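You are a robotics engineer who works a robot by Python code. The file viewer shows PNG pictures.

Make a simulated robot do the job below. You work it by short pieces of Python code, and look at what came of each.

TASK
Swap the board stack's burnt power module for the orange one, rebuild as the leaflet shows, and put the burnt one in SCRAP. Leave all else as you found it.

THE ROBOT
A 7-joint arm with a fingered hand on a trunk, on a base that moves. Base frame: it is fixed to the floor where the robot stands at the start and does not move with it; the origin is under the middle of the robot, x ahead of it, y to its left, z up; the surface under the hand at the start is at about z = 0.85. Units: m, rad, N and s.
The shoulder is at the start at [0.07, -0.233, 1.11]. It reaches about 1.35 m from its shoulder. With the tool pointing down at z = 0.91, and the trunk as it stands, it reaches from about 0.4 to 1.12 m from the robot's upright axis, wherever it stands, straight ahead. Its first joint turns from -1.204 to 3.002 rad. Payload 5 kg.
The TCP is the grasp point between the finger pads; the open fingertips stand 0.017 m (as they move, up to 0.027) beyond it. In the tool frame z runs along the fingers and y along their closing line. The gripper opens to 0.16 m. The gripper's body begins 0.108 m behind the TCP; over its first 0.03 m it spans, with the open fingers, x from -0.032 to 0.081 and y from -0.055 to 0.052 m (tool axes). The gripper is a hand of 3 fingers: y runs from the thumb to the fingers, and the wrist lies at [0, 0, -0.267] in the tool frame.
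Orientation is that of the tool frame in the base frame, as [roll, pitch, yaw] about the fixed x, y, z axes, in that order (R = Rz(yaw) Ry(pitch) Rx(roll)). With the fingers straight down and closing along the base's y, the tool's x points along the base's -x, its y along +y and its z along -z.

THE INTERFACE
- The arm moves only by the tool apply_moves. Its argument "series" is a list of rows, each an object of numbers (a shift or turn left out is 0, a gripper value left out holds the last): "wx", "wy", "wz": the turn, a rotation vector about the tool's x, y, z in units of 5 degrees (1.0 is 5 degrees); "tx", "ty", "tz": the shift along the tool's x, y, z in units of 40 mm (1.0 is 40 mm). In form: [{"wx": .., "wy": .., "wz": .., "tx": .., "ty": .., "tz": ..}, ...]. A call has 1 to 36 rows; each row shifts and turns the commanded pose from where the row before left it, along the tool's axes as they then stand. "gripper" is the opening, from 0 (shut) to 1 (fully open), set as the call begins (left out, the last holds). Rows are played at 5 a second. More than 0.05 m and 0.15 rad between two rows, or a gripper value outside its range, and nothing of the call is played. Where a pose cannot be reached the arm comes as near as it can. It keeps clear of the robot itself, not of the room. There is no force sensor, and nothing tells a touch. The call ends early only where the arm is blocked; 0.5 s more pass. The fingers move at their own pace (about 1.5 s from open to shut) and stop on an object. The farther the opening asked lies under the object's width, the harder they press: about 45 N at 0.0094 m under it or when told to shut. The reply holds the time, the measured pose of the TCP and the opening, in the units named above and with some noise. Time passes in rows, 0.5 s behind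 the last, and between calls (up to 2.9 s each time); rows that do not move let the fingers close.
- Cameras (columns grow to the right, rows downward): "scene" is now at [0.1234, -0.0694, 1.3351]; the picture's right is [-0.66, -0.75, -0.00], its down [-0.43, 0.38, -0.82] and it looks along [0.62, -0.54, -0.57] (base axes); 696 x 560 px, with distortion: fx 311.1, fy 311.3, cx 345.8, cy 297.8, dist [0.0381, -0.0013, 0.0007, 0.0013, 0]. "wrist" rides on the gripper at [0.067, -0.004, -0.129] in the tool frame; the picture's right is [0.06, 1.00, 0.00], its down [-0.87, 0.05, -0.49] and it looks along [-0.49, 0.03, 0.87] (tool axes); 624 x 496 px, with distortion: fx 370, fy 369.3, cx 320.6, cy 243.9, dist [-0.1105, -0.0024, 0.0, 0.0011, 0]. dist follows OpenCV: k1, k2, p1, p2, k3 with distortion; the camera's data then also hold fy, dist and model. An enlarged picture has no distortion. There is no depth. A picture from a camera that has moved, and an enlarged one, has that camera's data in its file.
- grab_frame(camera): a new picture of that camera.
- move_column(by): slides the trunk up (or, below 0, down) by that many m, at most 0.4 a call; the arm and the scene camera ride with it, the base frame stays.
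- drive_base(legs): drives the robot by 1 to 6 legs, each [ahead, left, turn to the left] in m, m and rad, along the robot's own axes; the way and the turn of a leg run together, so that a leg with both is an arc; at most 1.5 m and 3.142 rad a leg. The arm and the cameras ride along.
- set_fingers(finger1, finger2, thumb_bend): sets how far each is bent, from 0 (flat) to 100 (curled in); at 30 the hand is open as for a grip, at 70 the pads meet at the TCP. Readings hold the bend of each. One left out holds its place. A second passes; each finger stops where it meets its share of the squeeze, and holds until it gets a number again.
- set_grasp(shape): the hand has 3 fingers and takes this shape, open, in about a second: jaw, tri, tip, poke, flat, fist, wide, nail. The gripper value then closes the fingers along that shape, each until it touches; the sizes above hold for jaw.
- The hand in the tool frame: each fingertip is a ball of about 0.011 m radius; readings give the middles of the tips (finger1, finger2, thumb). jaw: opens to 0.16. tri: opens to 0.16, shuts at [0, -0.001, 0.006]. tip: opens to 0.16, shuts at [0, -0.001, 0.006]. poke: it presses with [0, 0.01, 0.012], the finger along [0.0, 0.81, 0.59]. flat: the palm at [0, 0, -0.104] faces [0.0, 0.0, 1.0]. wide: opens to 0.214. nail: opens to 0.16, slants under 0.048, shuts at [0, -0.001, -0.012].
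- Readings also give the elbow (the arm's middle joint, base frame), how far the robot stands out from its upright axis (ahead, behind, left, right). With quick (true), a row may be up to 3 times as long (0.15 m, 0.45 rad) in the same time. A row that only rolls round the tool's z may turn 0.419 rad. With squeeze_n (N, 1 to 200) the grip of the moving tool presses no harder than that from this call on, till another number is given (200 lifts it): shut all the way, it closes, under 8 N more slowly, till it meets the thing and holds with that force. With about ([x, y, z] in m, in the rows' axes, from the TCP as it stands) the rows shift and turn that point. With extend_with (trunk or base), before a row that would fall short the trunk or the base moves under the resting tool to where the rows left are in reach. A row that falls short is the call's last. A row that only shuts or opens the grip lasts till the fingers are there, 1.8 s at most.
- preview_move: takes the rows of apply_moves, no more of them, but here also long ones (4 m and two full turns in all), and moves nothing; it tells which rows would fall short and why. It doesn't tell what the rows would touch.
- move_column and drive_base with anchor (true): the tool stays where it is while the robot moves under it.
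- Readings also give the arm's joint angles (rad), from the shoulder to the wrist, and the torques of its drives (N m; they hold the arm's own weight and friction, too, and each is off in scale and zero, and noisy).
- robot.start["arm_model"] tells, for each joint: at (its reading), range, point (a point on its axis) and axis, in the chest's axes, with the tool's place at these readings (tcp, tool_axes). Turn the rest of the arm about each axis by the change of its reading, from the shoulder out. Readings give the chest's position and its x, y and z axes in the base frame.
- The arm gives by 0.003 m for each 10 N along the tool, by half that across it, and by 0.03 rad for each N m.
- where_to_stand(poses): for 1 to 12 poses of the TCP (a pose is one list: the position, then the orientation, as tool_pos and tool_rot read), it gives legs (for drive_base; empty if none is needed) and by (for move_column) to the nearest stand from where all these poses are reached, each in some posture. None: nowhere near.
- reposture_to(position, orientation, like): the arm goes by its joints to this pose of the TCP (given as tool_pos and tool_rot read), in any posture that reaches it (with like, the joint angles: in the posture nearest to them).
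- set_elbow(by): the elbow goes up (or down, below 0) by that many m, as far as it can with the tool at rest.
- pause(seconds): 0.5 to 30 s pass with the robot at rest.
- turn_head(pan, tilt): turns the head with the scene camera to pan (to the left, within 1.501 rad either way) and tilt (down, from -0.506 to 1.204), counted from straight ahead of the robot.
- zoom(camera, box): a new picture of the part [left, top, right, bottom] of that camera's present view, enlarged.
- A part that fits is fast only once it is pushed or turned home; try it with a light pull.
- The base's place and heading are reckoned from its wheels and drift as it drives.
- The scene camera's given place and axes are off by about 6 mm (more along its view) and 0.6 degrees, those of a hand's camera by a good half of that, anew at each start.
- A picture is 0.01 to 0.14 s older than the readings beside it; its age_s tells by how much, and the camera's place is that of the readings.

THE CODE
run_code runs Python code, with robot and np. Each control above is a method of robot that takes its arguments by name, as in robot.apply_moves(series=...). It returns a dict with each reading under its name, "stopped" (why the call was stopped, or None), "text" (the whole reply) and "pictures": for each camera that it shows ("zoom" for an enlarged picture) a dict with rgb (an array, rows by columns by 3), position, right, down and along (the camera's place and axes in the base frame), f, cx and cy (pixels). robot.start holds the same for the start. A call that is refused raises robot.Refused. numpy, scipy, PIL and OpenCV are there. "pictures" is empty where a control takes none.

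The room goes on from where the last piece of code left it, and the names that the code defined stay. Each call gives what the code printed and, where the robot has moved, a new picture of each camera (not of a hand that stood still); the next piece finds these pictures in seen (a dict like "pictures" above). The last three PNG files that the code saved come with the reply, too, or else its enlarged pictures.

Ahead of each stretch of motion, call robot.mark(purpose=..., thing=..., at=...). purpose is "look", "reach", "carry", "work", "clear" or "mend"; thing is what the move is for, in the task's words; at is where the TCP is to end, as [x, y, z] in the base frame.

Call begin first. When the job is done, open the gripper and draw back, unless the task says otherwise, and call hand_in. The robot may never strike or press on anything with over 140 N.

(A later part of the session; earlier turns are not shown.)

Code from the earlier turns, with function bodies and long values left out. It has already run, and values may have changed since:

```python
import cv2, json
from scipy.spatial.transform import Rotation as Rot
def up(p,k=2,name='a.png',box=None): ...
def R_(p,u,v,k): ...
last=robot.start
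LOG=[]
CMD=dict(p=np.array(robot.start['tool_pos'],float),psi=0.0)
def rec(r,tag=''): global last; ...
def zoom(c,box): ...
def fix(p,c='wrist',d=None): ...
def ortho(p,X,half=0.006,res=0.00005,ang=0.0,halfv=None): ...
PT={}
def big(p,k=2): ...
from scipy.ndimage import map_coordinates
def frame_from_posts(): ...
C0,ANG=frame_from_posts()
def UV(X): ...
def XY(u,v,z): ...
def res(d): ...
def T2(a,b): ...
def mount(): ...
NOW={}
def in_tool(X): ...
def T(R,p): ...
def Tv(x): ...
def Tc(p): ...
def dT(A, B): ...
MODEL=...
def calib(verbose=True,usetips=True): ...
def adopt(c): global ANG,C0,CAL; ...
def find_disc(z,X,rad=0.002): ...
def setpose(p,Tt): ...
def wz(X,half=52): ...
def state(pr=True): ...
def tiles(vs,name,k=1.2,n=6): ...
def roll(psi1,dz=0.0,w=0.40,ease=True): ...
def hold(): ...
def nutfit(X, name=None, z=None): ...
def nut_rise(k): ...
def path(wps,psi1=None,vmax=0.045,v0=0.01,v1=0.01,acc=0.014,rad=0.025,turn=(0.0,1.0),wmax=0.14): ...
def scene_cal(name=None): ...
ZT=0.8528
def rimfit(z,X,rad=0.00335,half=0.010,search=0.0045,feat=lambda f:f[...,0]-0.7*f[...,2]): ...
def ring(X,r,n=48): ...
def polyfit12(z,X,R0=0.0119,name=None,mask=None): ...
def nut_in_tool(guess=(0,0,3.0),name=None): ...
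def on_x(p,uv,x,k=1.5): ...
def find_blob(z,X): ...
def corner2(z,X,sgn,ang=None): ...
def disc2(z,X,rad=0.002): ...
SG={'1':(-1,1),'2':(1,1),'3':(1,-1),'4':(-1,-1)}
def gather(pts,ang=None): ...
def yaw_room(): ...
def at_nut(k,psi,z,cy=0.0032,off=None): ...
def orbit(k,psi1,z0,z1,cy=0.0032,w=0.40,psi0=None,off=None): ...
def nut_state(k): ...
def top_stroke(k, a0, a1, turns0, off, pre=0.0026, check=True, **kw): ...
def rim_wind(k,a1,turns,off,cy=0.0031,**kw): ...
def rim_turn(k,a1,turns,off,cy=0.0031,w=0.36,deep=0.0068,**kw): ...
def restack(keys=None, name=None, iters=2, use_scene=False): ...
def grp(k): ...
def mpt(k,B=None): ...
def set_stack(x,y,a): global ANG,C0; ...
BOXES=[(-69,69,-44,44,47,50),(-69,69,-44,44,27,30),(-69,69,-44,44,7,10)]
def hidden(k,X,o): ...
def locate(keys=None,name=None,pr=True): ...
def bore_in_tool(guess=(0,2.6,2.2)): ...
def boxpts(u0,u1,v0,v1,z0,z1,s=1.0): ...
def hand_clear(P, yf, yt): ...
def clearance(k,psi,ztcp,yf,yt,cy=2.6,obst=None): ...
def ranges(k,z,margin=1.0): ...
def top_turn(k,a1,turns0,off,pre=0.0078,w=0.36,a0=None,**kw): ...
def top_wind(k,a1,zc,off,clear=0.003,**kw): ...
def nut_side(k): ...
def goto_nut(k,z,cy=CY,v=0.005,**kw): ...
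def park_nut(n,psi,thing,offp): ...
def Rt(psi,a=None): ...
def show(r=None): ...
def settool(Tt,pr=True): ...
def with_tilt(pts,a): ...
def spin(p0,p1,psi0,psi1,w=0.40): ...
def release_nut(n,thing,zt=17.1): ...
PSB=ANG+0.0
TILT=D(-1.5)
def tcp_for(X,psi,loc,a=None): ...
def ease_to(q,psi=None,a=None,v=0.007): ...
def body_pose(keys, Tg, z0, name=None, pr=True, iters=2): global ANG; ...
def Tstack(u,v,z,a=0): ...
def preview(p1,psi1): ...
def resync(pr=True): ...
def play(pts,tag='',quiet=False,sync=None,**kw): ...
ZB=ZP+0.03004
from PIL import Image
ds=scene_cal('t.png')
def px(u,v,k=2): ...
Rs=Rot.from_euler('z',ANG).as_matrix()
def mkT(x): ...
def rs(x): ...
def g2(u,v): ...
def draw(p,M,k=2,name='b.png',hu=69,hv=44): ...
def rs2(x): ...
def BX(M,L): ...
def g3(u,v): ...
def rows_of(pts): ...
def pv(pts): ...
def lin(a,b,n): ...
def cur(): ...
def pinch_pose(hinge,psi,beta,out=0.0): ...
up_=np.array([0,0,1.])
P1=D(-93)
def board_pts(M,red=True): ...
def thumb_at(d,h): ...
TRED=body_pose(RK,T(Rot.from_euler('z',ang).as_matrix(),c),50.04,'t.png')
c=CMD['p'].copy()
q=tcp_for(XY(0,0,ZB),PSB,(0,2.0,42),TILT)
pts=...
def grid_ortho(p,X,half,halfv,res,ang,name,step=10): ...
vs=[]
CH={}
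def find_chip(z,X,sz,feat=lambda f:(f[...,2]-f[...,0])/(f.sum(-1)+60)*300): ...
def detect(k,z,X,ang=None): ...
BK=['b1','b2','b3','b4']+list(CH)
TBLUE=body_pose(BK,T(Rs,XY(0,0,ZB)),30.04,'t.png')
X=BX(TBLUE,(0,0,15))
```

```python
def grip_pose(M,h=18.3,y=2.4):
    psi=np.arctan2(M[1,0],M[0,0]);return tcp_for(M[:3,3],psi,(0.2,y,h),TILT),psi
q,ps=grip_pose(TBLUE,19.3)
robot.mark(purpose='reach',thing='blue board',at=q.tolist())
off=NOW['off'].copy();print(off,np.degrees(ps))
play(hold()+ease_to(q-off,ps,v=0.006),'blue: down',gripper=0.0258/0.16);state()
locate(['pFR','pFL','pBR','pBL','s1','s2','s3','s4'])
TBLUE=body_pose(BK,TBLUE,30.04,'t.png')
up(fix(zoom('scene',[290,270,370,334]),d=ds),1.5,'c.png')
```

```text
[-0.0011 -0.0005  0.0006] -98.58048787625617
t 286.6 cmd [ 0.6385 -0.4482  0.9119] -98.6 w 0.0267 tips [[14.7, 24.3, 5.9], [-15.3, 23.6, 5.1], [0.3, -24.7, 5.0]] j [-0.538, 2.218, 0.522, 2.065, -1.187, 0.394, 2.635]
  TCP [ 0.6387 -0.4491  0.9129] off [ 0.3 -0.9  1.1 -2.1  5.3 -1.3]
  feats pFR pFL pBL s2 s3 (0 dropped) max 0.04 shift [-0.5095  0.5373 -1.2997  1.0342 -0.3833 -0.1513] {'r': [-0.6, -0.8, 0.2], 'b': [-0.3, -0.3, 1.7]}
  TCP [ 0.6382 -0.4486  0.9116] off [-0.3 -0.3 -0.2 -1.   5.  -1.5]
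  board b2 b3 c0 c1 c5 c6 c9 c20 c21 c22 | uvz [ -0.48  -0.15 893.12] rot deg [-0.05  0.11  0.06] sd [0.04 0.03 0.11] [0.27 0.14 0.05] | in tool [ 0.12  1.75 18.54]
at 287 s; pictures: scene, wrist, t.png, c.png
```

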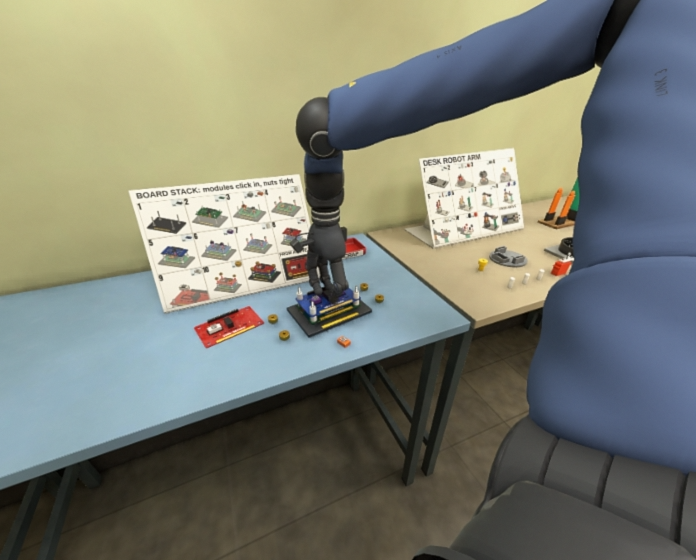

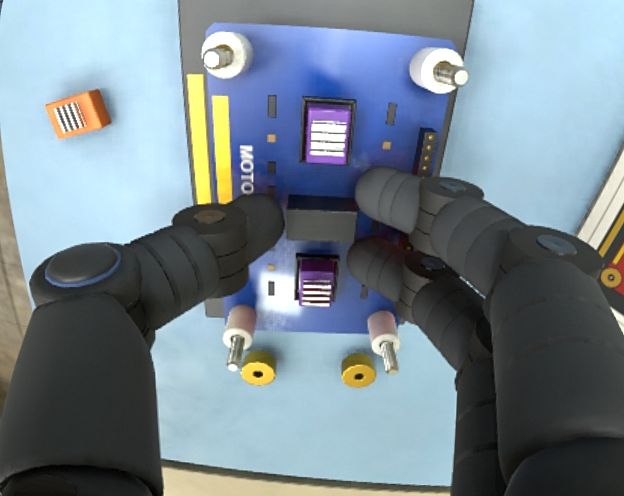

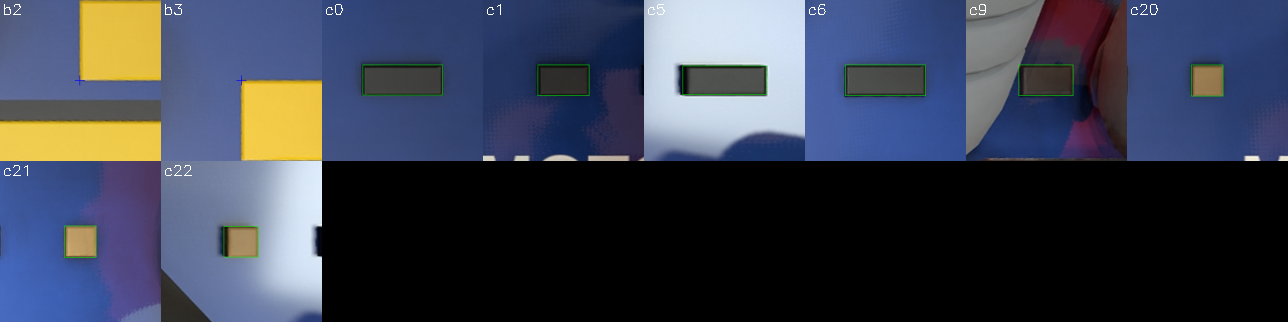

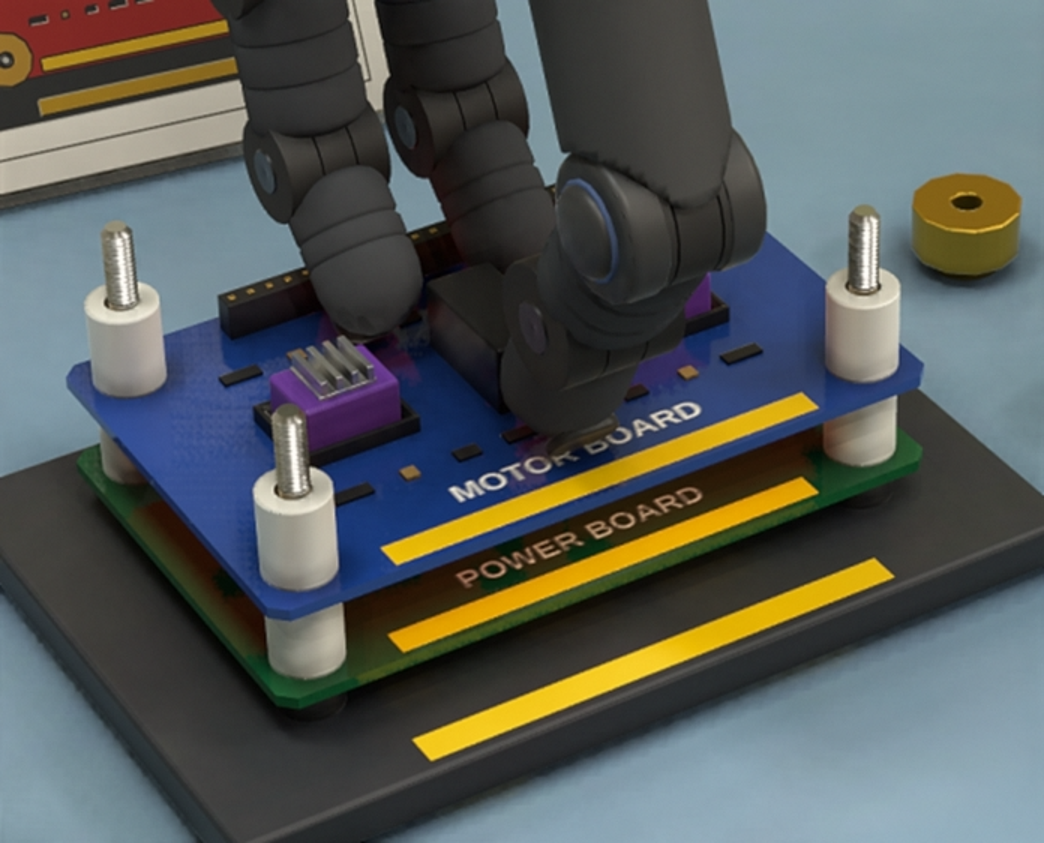

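```python
play(hold(),'blue: close',gripper=0.0192/0.16,squeeze_n=6);state()
locate(['pFR','pFL','pBR','pBL','s1','s2','s3','s4'])
TBLUE=body_pose(BK,TBLUE,30.04)
up(wz(BX(TBLUE,(0,0,14)),70),1.5,'a.png')
```

```text
t 287.4 cmd [ 0.6385 -0.4482  0.9119] -98.6 w 0.0247 tips [[15.1, 22.0, 5.5], [-14.8, 20.7, 5.7], [-0.8, -21.3, 4.4]] j [-0.538, 2.217, 0.522, 2.065, -1.185, 0.393, 2.635]
  TCP [ 0.6388 -0.4493  0.9125] off [ 0.3 -1.1  0.6 -0.1  3.4 -1.3]
  feats pFR pFL pBL s2 s3 (0 dropped) max 0.02 shift [-0.4758  0.4898 -1.2228 -0.3401  0.0045  0.2803] {'r': [-0.6, -0.8, 0.2], 'b': [-0.3, -0.3, 1.7]}
  TCP [ 0.6384 -0.4488  0.9113] off [-0.1 -0.6 -0.6 -0.4  3.4 -1. ]
  board b2 b3 c0 c1 c5 c6 c20 c21 c22 | uvz [ -0.33   0.83 893.16] rot deg [ 0.03  0.07 -0.  ] sd [0.04 0.03 0.14] [0.43 0.15 0.06] | in tool [ 0.16  2.57 18.18]
at 287 s; pictures: scene, wrist, a.png
```

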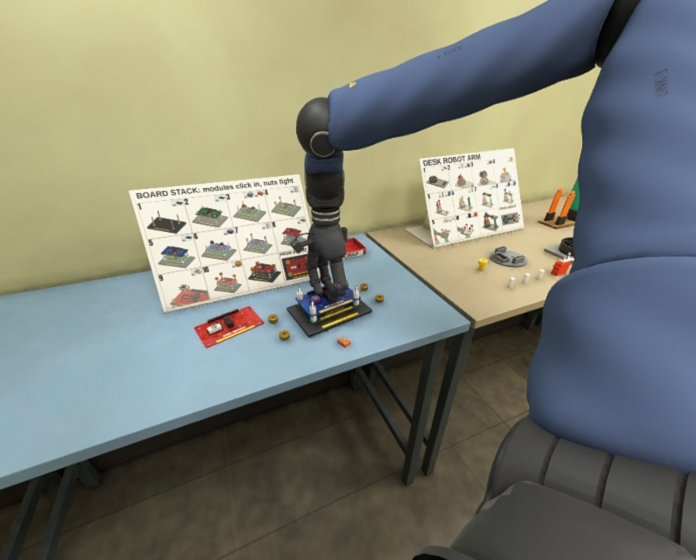

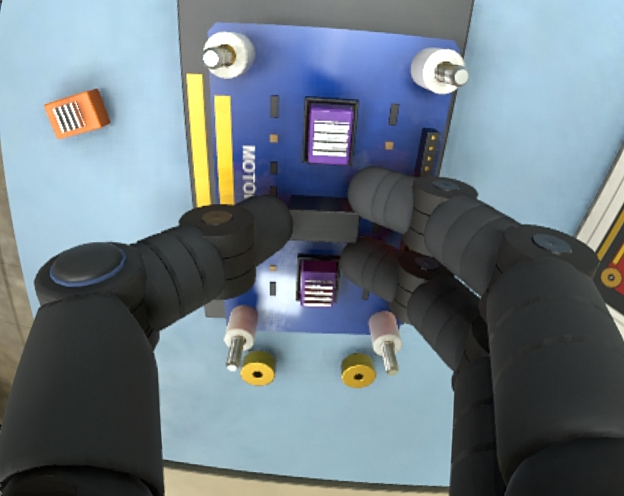

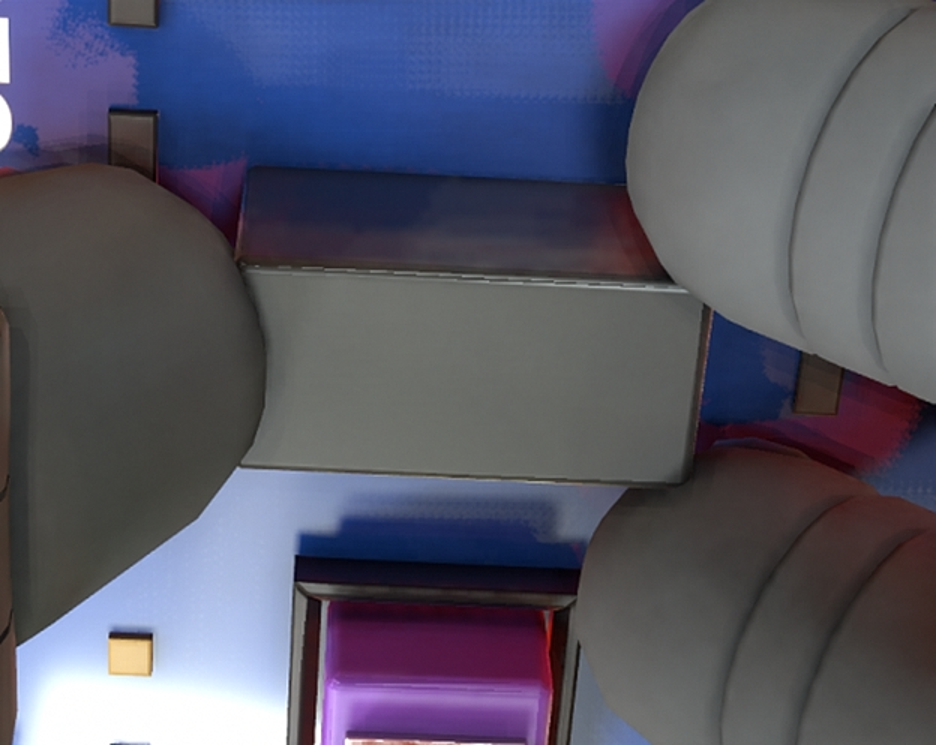

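```python
za=wz(BX(TBLUE,(0,0,14)),70)
for uv in [(300,170),(600,184),(300,270),(600,286)]:
    o,d=R_(za,*uv,1.5);I=np.linalg.inv(TBLUE);o=I[:3,:3]@o+I[:3,3];d=I[:3,:3]@d;print(((o+d*(-0.007-o[0])/d[0])*1000).round(1),end=' ')
GB0=np.linalg.inv(NOW['T'])@TBLUE
ev=Rs[:,1];eu=Rs[:,0]
PKB=XY(0.19,0.125,ZT+0.0025);c0=CMD['p'].copy()
qB=c0+(PKB-TBLUE[:3,3])
print(pv([(c0+up_*0.046,CMD['psi']),((c0+qB)/2*[1,1,0]+up_*(c0[2]+0.046),CMD['psi']),(qB+up_*0.03,CMD['psi']),(qB,CMD['psi'])]))
def blue_state(keys=('pFR','pFL','pBR','pBL','s1','s2','s3','s4'),G=None,name=None):
    global TBLUE,GB
    state(False)
    if keys: locate(list(keys),pr=False)
    G=GB if G is None else G
    TBLUE=body_pose(BK,NOW['T']@G,30.04,name);GB=np.linalg.inv(NOW['T'])@TBLUE
    print('  slip',(dT(GB,GB0)[:3]*1000).round(2),np.degrees(dT(GB,GB0)[3:]).round(2),'off',(NOW['off']*1000).round(1))
GB=GB0.copy()
robot.mark(purpose='carry',thing='blue board with its spacers',at=qB.tolist())
c1=c0-ev*0.0009
play([(c0+(c1-c0)*a+up_*z,CMD['psi']) for a,z in [(0.7,0.0015),(1,0.0045),(1,0.009)]],'blue: lift 1',sync=False)
blue_state(name='t.png')
up(fix(zoom('scene',[285,265,375,337]),d=ds),1.5,'c.png')
```

```text
[ -7.  -10.6   1. ] [-7.   8.2  0.6] [ -7.  -10.2  15.8] [-7.   7.  15.9] every row is in reach
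t 288.4 cmd [ 0.6376 -0.4481  0.9209] -98.6 w 0.0222 tips [[15.5, 19.8, 6.1], [-15.8, 19.4, 6.3], [-0.8, -21.3, 4.4]] j [-0.524, 2.22, 0.522, 2.063, -1.196, 0.407, 2.63]
  board b2 b3 c0 c1 c5 c6 c20 c21 c22 | uvz [  0.3    0.68 902.  ] rot deg [-1.97  0.27 -0.11] sd [0.04 0.03 0.13] [0.42 0.16 0.06] | in tool [ 0.13  2.52 18.67]
  slip [-0.02 -0.05  0.49] [2.   0.18 0.12] off [ 0.5 -1.3 -0.2]
at 288 s; pictures: scene, wrist, t.png, c.png
```

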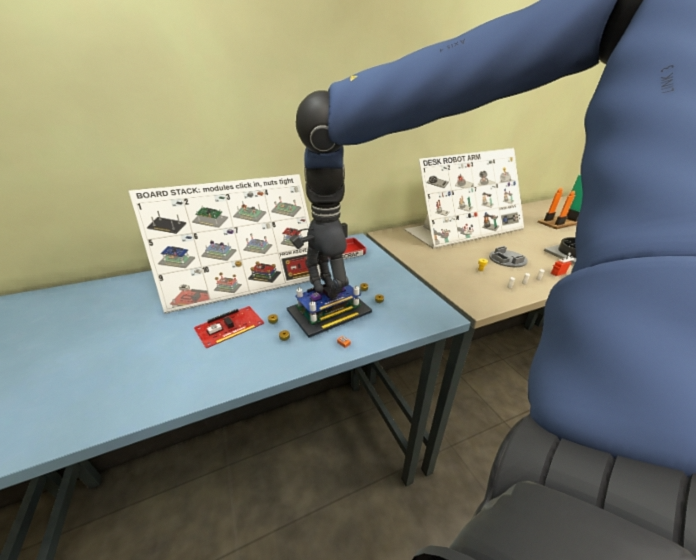

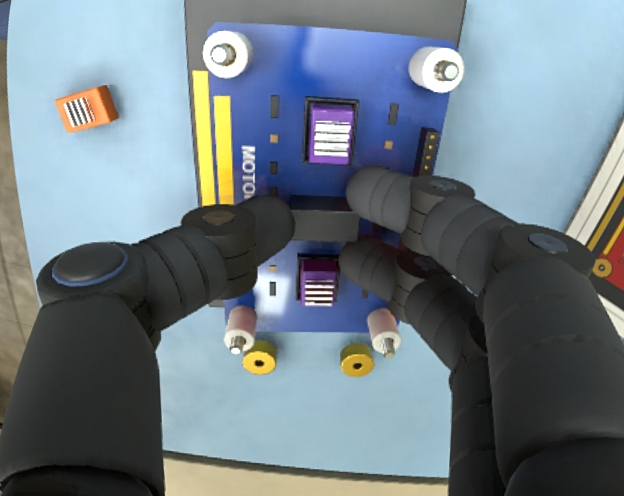

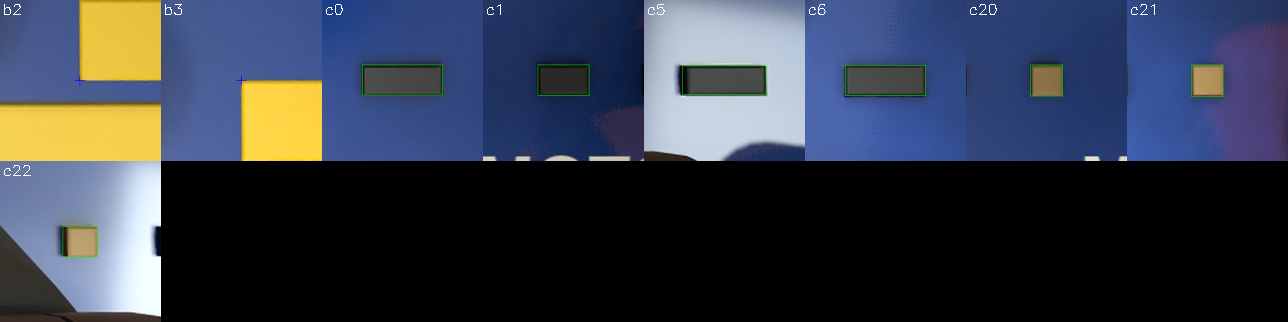

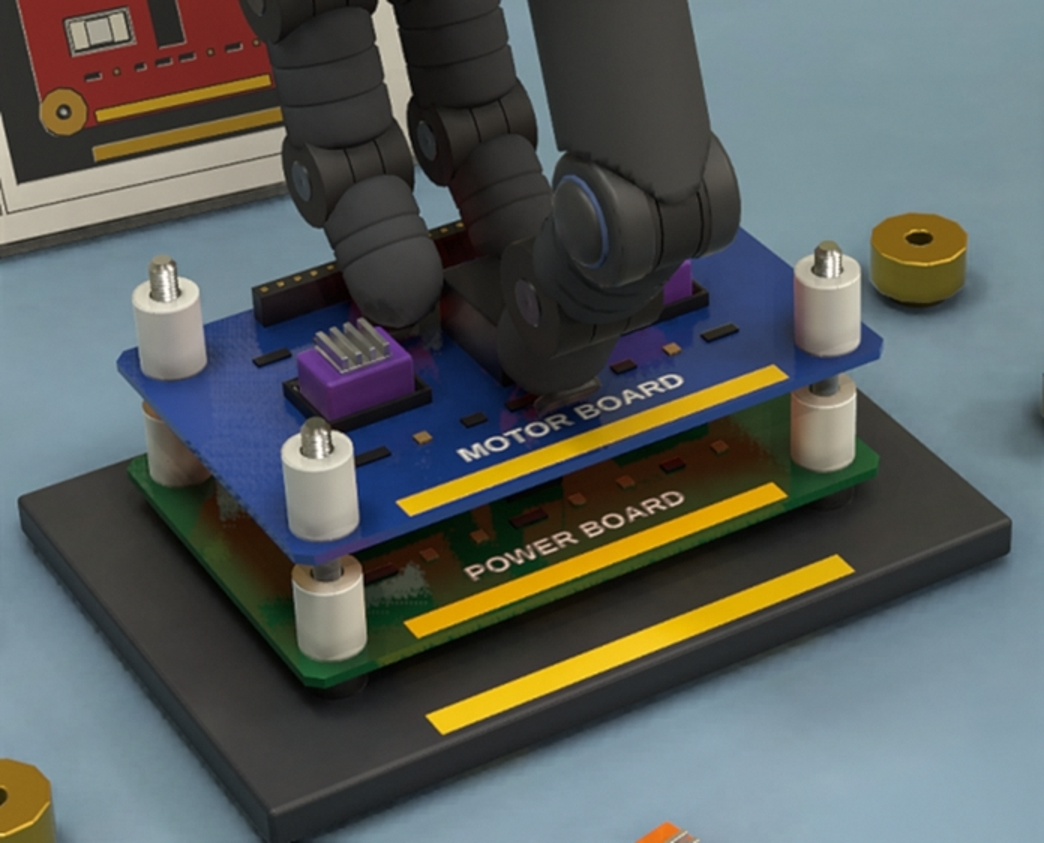

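```python
def cmd_for(Mw,G=None,off=None):
    # command (p,psi,tilt) that puts the held thing (G in the tool) at pose Mw, as far as psi and tilt allow
    G=GB if G is None else G
    dR=Rot.from_matrix(Mw[:3,:3]@(NOW['R']@G[:3,:3]).T).as_rotvec()
    psi=CMD['psi']+dR[2];a=CMD['tilt']+dR@Rt(CMD['psi'],0)[:,0]
    Rn=Rt(psi,a)@Rt(CMD['psi']).T@NOW['R']
    return (Mw[:3,3]-Rn@G[:3,3]-(NOW['off'] if off is None else off),psi,a)
e=cmd_for(T(Rs,XY(0,0.0002,TBLUE[2,3])));c=cur();print((e[0]-c[0])*1000,np.degrees([e[1]-c[1],e[2]]))
zs_=np.cumsum([2,4,5,5,5,4,4,4,4.5])/1000;fs=[0.35,0.7,1,1,1,1,1,1,1]
play([(c[0]+(e[0]-c[0])*f_+up_*z,c[1]+(e[1]-c[1])*f_,c[2]+(e[2]-c[2])*f_) for f_,z in zip(fs,zs_)],'blue: lift 2',sync=False)
blue_state(keys=('s1','s2','s3','s4'))
up(fix(zoom('scene',[285,255,375,327]),d=ds),1.5,'c.png')
vs=[]
for k in ['pFL','pBL','pFR','pBR']:
    X=BX(TBLUE,(MODEL[k][0],MODEL[k][1],17.3))
    vs.append(grid_ortho(wz(X),X,0.010,0.010,0.00006,ANG,None,step=2))
Image.fromarray(np.concatenate(vs,1)).save('b.png')
```

```text
[-1.0618  0.4578 -0.1124] [ 0.1095 -3.4708]
t 290.6 cmd [ 0.6365 -0.4476  0.9582] -98.5 w 0.0219 tips [[15.5, 19.8, 6.1], [-15.8, 19.4, 6.3], [-0.8, -21.3, 4.4]] j [-0.456, 2.213, 0.529, 2.072, -1.223, 0.428, 2.627]
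  board b2 b3 c0 c1 c5 c6 c20 c21 c22 | uvz [  0.15  -0.68 939.3 ] rot deg [-0.04  0.8   0.01] sd [0.05 0.03 0.13] [0.42 0.16 0.06] | in tool [ 0.24  2.48 18.8 ]
  slip [ 0.08 -0.09  0.62] [ 2.09  0.48 -0.  ] off [-0.4 -1.5 -0.3]
at 291 s; pictures: scene, wrist, c.png, b.png
```

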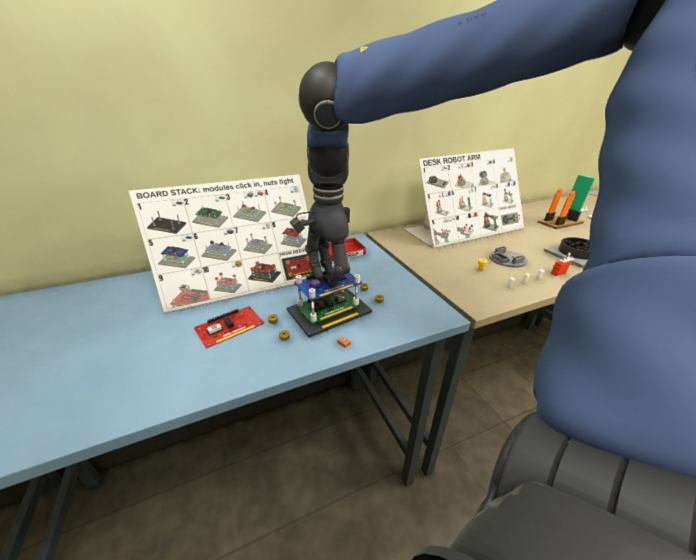

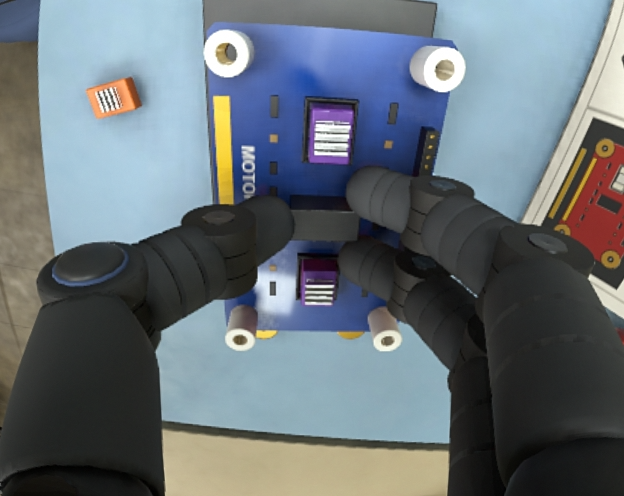

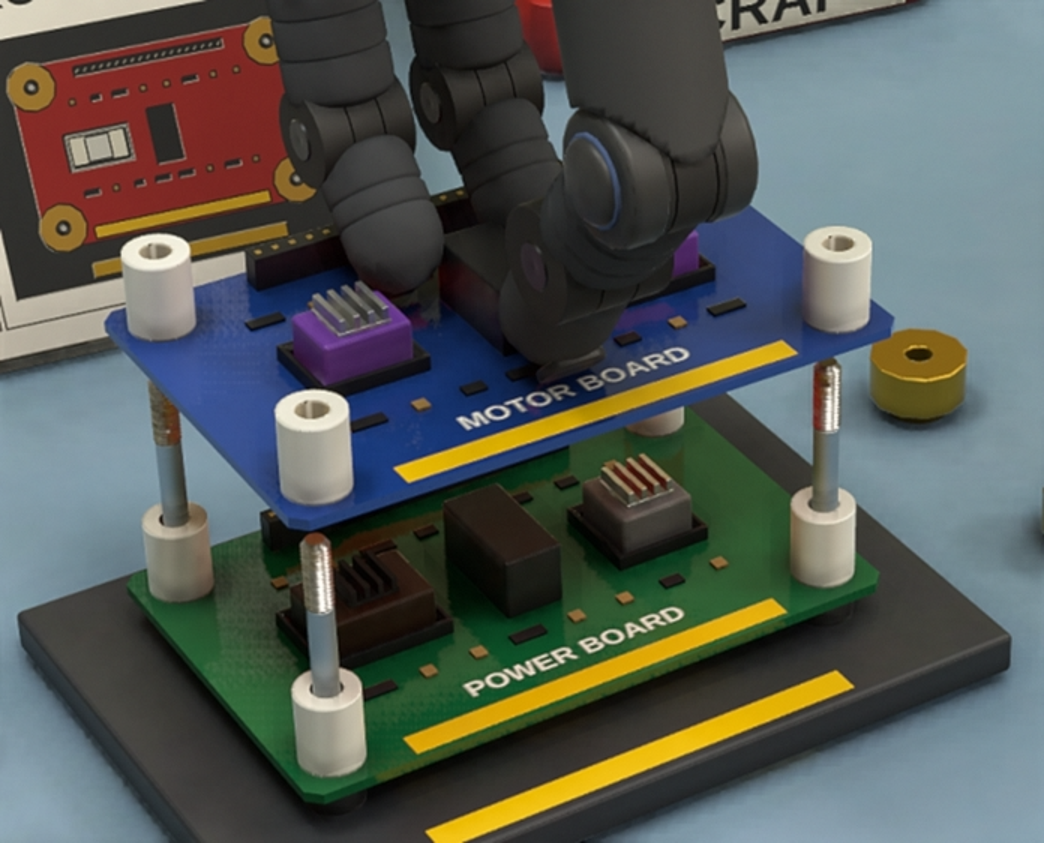

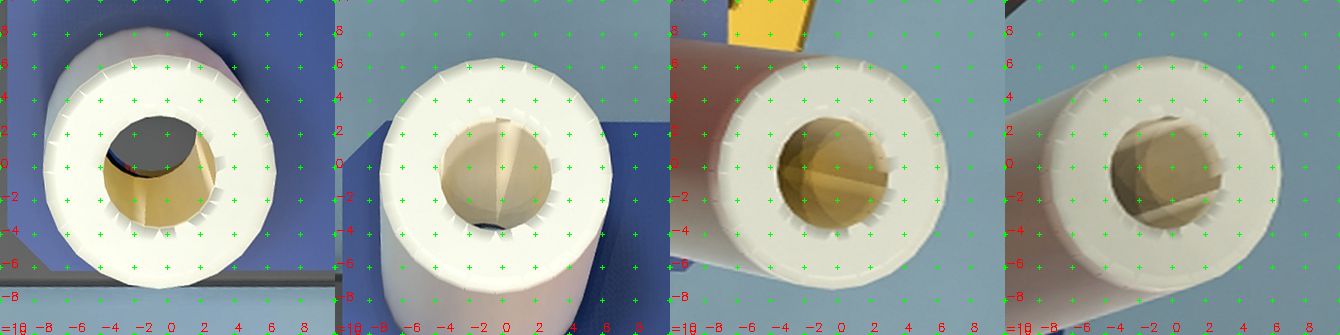

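```python
c=CMD['p'].copy();d=PKB-TBLUE[:3,3];qB=c+d
robot.mark(purpose='carry',thing='blue board with its spacers',at=qB.tolist())
hi=c+d*[1,1,0]
pts=path([c+d*[0.15,0.15,0]+up_*0.004,hi+up_*0.004,qB+up_*0.006],vmax=0.03,v0=0.004,v1=0.004,acc=0.006,rad=[0.01,0.035])
print(len(pts),[UV(e[0]-c+TBLUE[:3,3]).round(0).tolist() for e in pts])
play(pts,'blue: carry',sync=False)
blue_state(keys=None)
za=fix(zoom('scene',[335,250,425,322]),d=ds);up(za,1.5,'c.png')
```

```text
14 [[6.0, 3.0, 940.0], [16.0, 10.0, 942.0], [31.0, 20.0, 943.0], [51.0, 33.0, 943.0], [75.0, 49.0, 943.0], [99.0, 65.0, 943.0], [124.0, 81.0, 943.0], [148.0, 97.0, 943.0], [172.0, 113.0, 942.0], [188.0, 124.0, 922.0], [190.0, 125.0, 899.0], [190.0, 125.0, 880.0], [190.0, 125.0, 868.0], [190.0, 125.0, 861.0]]
t 293.8 cmd [ 0.732  -0.6543  0.8802] -98.5 w 0.018 tips [[15.5, 19.8, 6.1], [-15.8, 19.4, 6.3], [0.3, -21.1, 4.2]] j [-0.595, 2.201, 0.314, 1.641, -1.094, 0.44, 2.208]
  board  | uvz [189.34 126.41 861.26] rot deg [0.16 0.61 0.01] sd [5. 5. 3.] [1.72 1.72 2.86] | in tool [ 0.24  2.48 18.8 ]
  slip [ 0.08 -0.09  0.62] [ 2.09  0.48 -0.  ] off [ 1.1 -1.  -0.4]
at 294 s; pictures: scene, wrist, c.png
```

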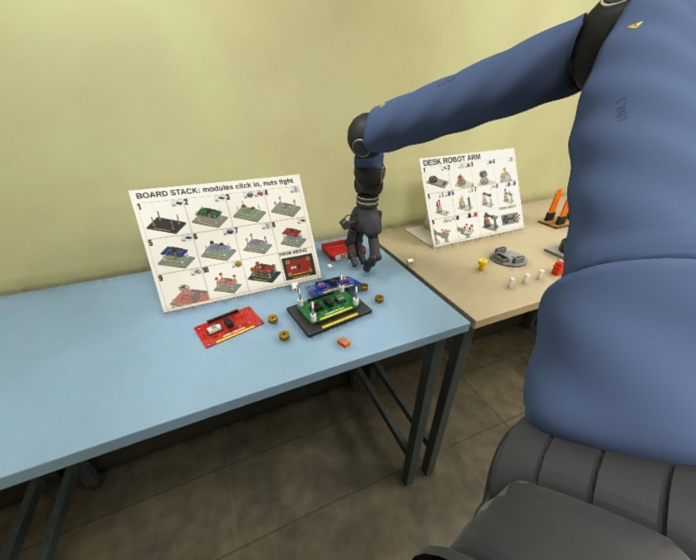

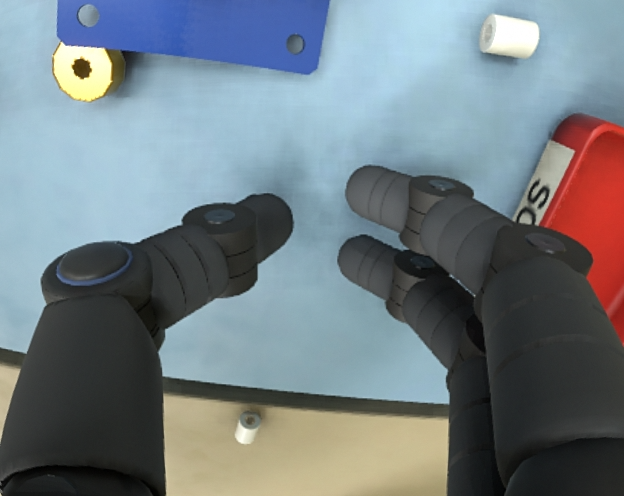

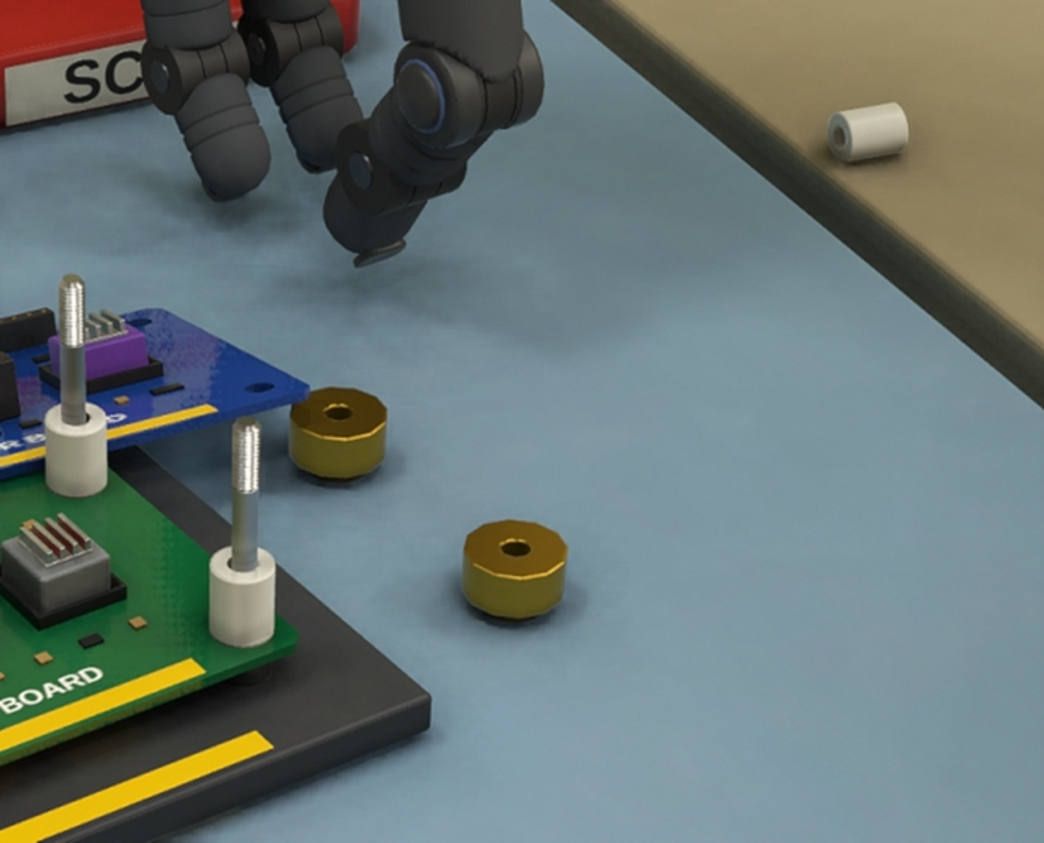

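```python
state()
S0=fix(robot.grab_frame(camera='scene')['pictures']['scene'],d=ds)
za=fix(zoom('scene',[270,240,390,336]),d=ds);up(za,2,'a.png')
zb=fix(zoom('scene',[150,190,560,420]),d=ds);up(zb,2,'b.png')
zc=fix(zoom('scene',[200,330,560,560]),d=ds);up(zc,2,'c.png')
```

```text
TCP [ 0.7331 -0.6553  0.8799] off [ 1.1 -1.  -0.4 -0.1 -1.1 -3.1]
at 294 s; pictures: a.png, b.png, c.png
```

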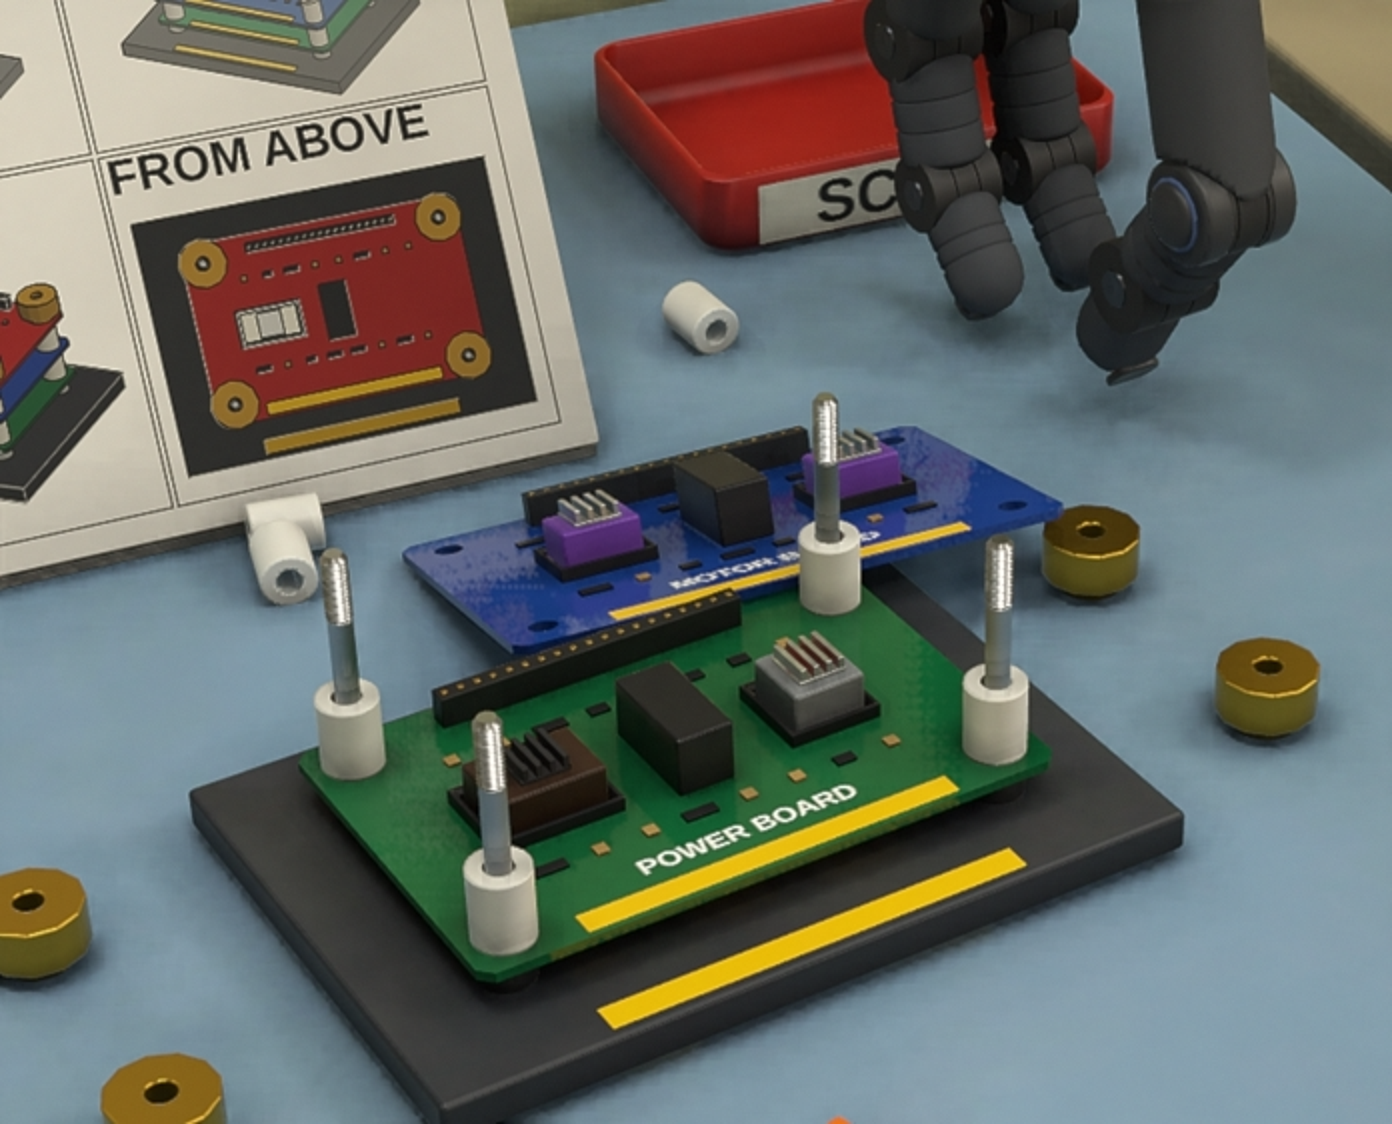

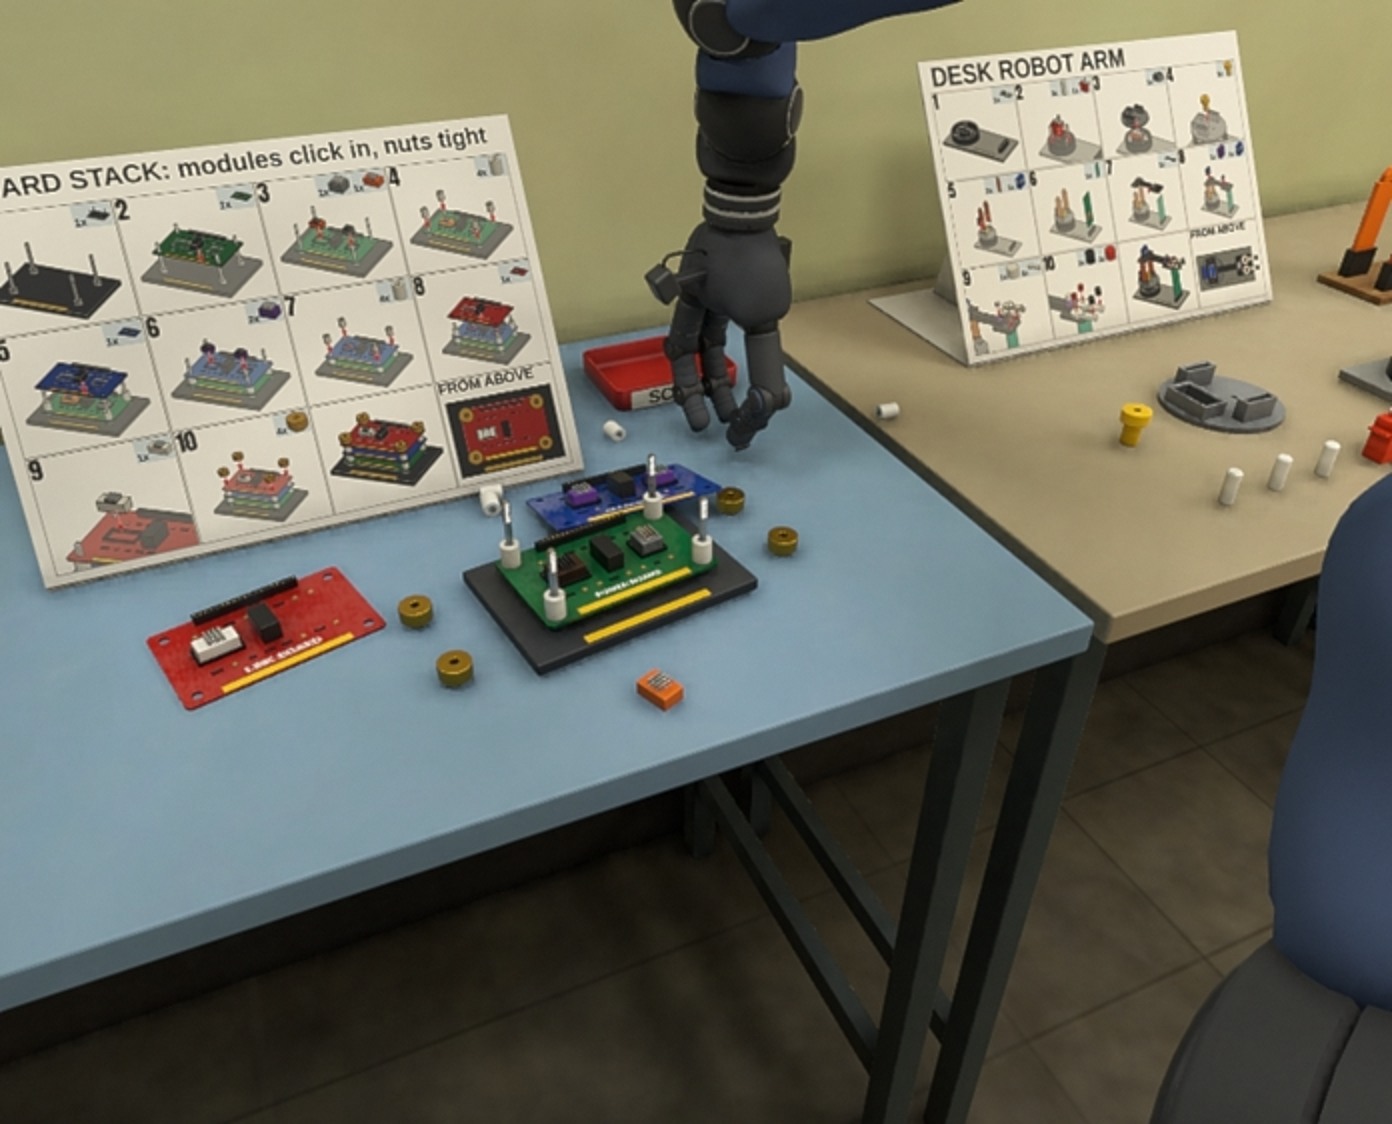

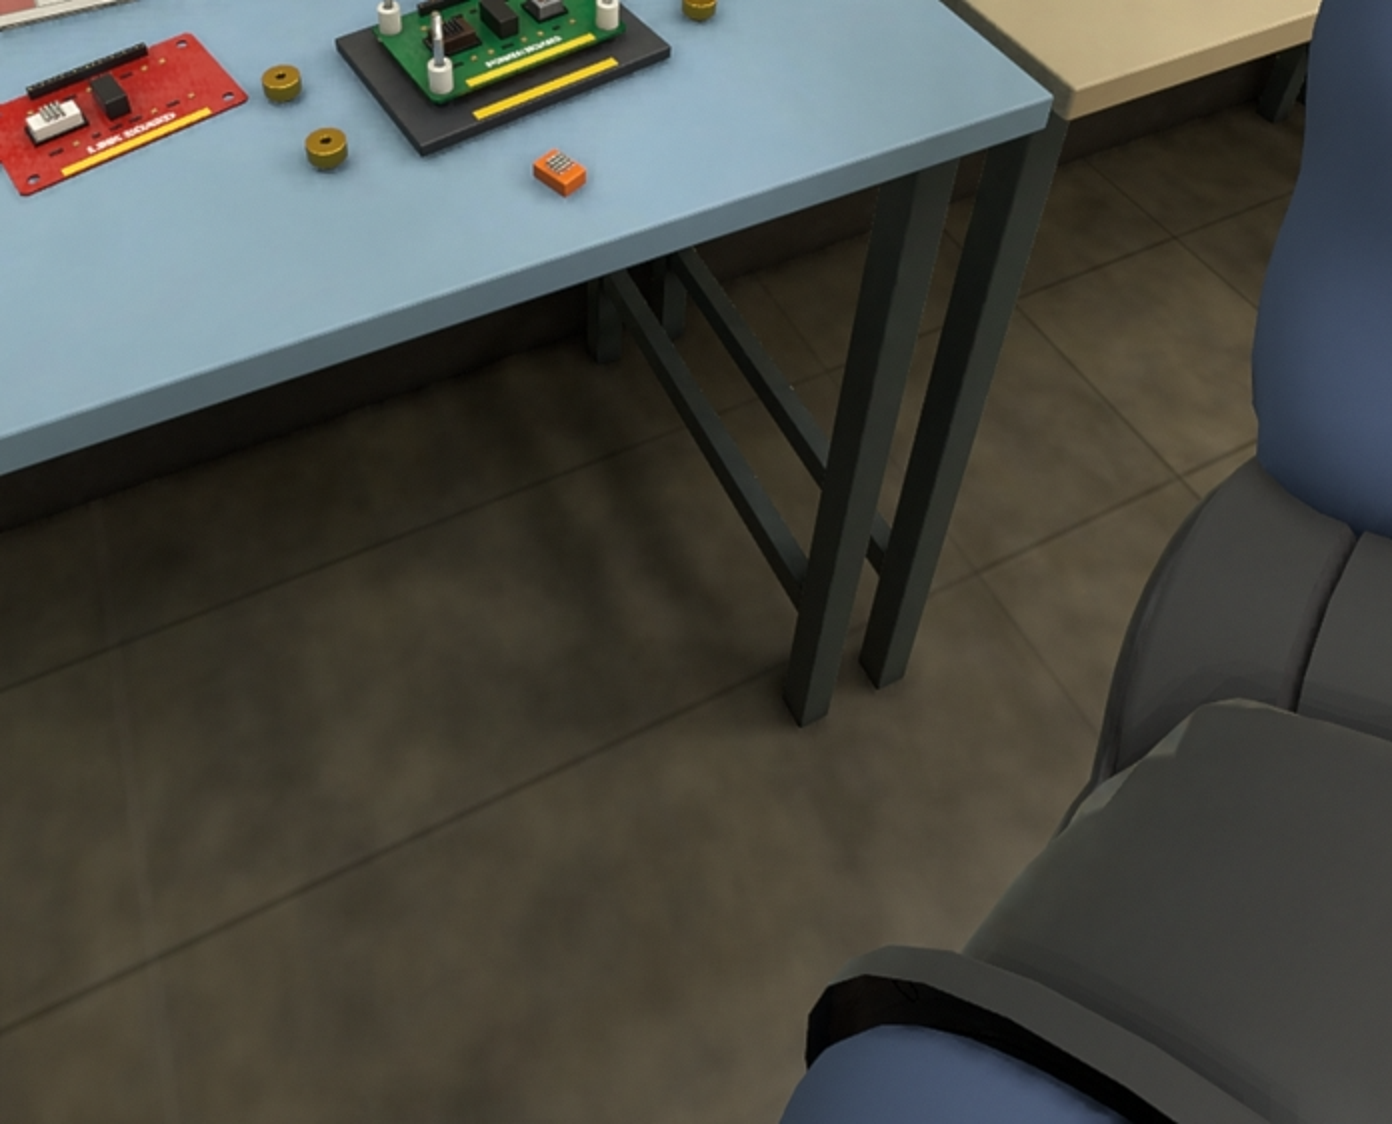

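```python
ZG=0.8731;BOXES=[(-70,70,-45,45,7.5,10)];KEYS=['pFR','pFL','pBR','pBL','s1','s2','s3','s4','g1','g2','g3','g4'];SKEYS=['s1','s2','s3','s4','g1','g2','g3','g4']
q=XY(-0.034,0,0.968);c=CMD['p'].copy()
robot.mark(purpose='reach',thing='burnt power module',at=q.tolist())
pts=with_tilt(path([c+up_*0.085,q],ANG,vmax=0.045,v0=0.01,v1=0.008,acc=0.014,rad=0.04),0.0)
play(pts,'to burnt',quiet=True,squeeze_n=20)
r=robot.set_grasp(shape='nail');rec(r,'nail');show(r);print(r['text'][:300]);state();locate()
up(NOW['w'],1.5,'a.png');up(fix(zoom('scene',[250,215,390,330]),d=ds),1.5,'b.png')
```

```text
resync [ 0.6 -0.2 -0.2] [-0.2 -0.5  0.2]
t 297.1 cmd [ 0.6456 -0.4157  0.968 ] -98.7 w 0.1596 tips [[15.0, 84.1, 9.0], [-15.5, 85.9, 8.6], [0.7, -90.5, 6.6]] j [-0.48, 2.32, 0.525, 2.033, -1.173, 0.532, 2.667]
t: 297.1
tool_pos: [0.6457, -0.4164, 0.9696]
tool_rot: [-3.139, -0.003, 1.419]
grip_width: 0.1596
shape: nail
bend: [33.0, 32.0, 32.0]
fingertips: [[0.015, 0.0841, 0.009], [-0.0155, 0.0859, 0.0086], [0.0007, -0.0905, 0.0066]]
joint angles: [-0.48, 2.32, 0.525, 2.033, -1.173, 0.532, 2.667]
joint torq
  TCP [ 0.6462 -0.4164  0.97  ] off [ 0.6 -0.7  2.   3.6  2.9  0.7]
  feats pFR pFL pBR pBL s1 s2 s3 s4 g1 g3 g4 (0 dropped) max 0.07 shift [ 0.0218  0.1756  0.4122  0.3886  0.3417 -0.0587] {'r': [-0.6, -0.8, 0.2], 'b': [-0.3, -0.3, 1.7], 'g': [-0.1, -0.2, 2.0]}
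  TCP [ 0.6462 -0.4162  0.9705] off [ 0.6 -0.5  2.5  4.   3.2  0.7]
at 297 s; pictures: scene, wrist, a.png, b.png
```

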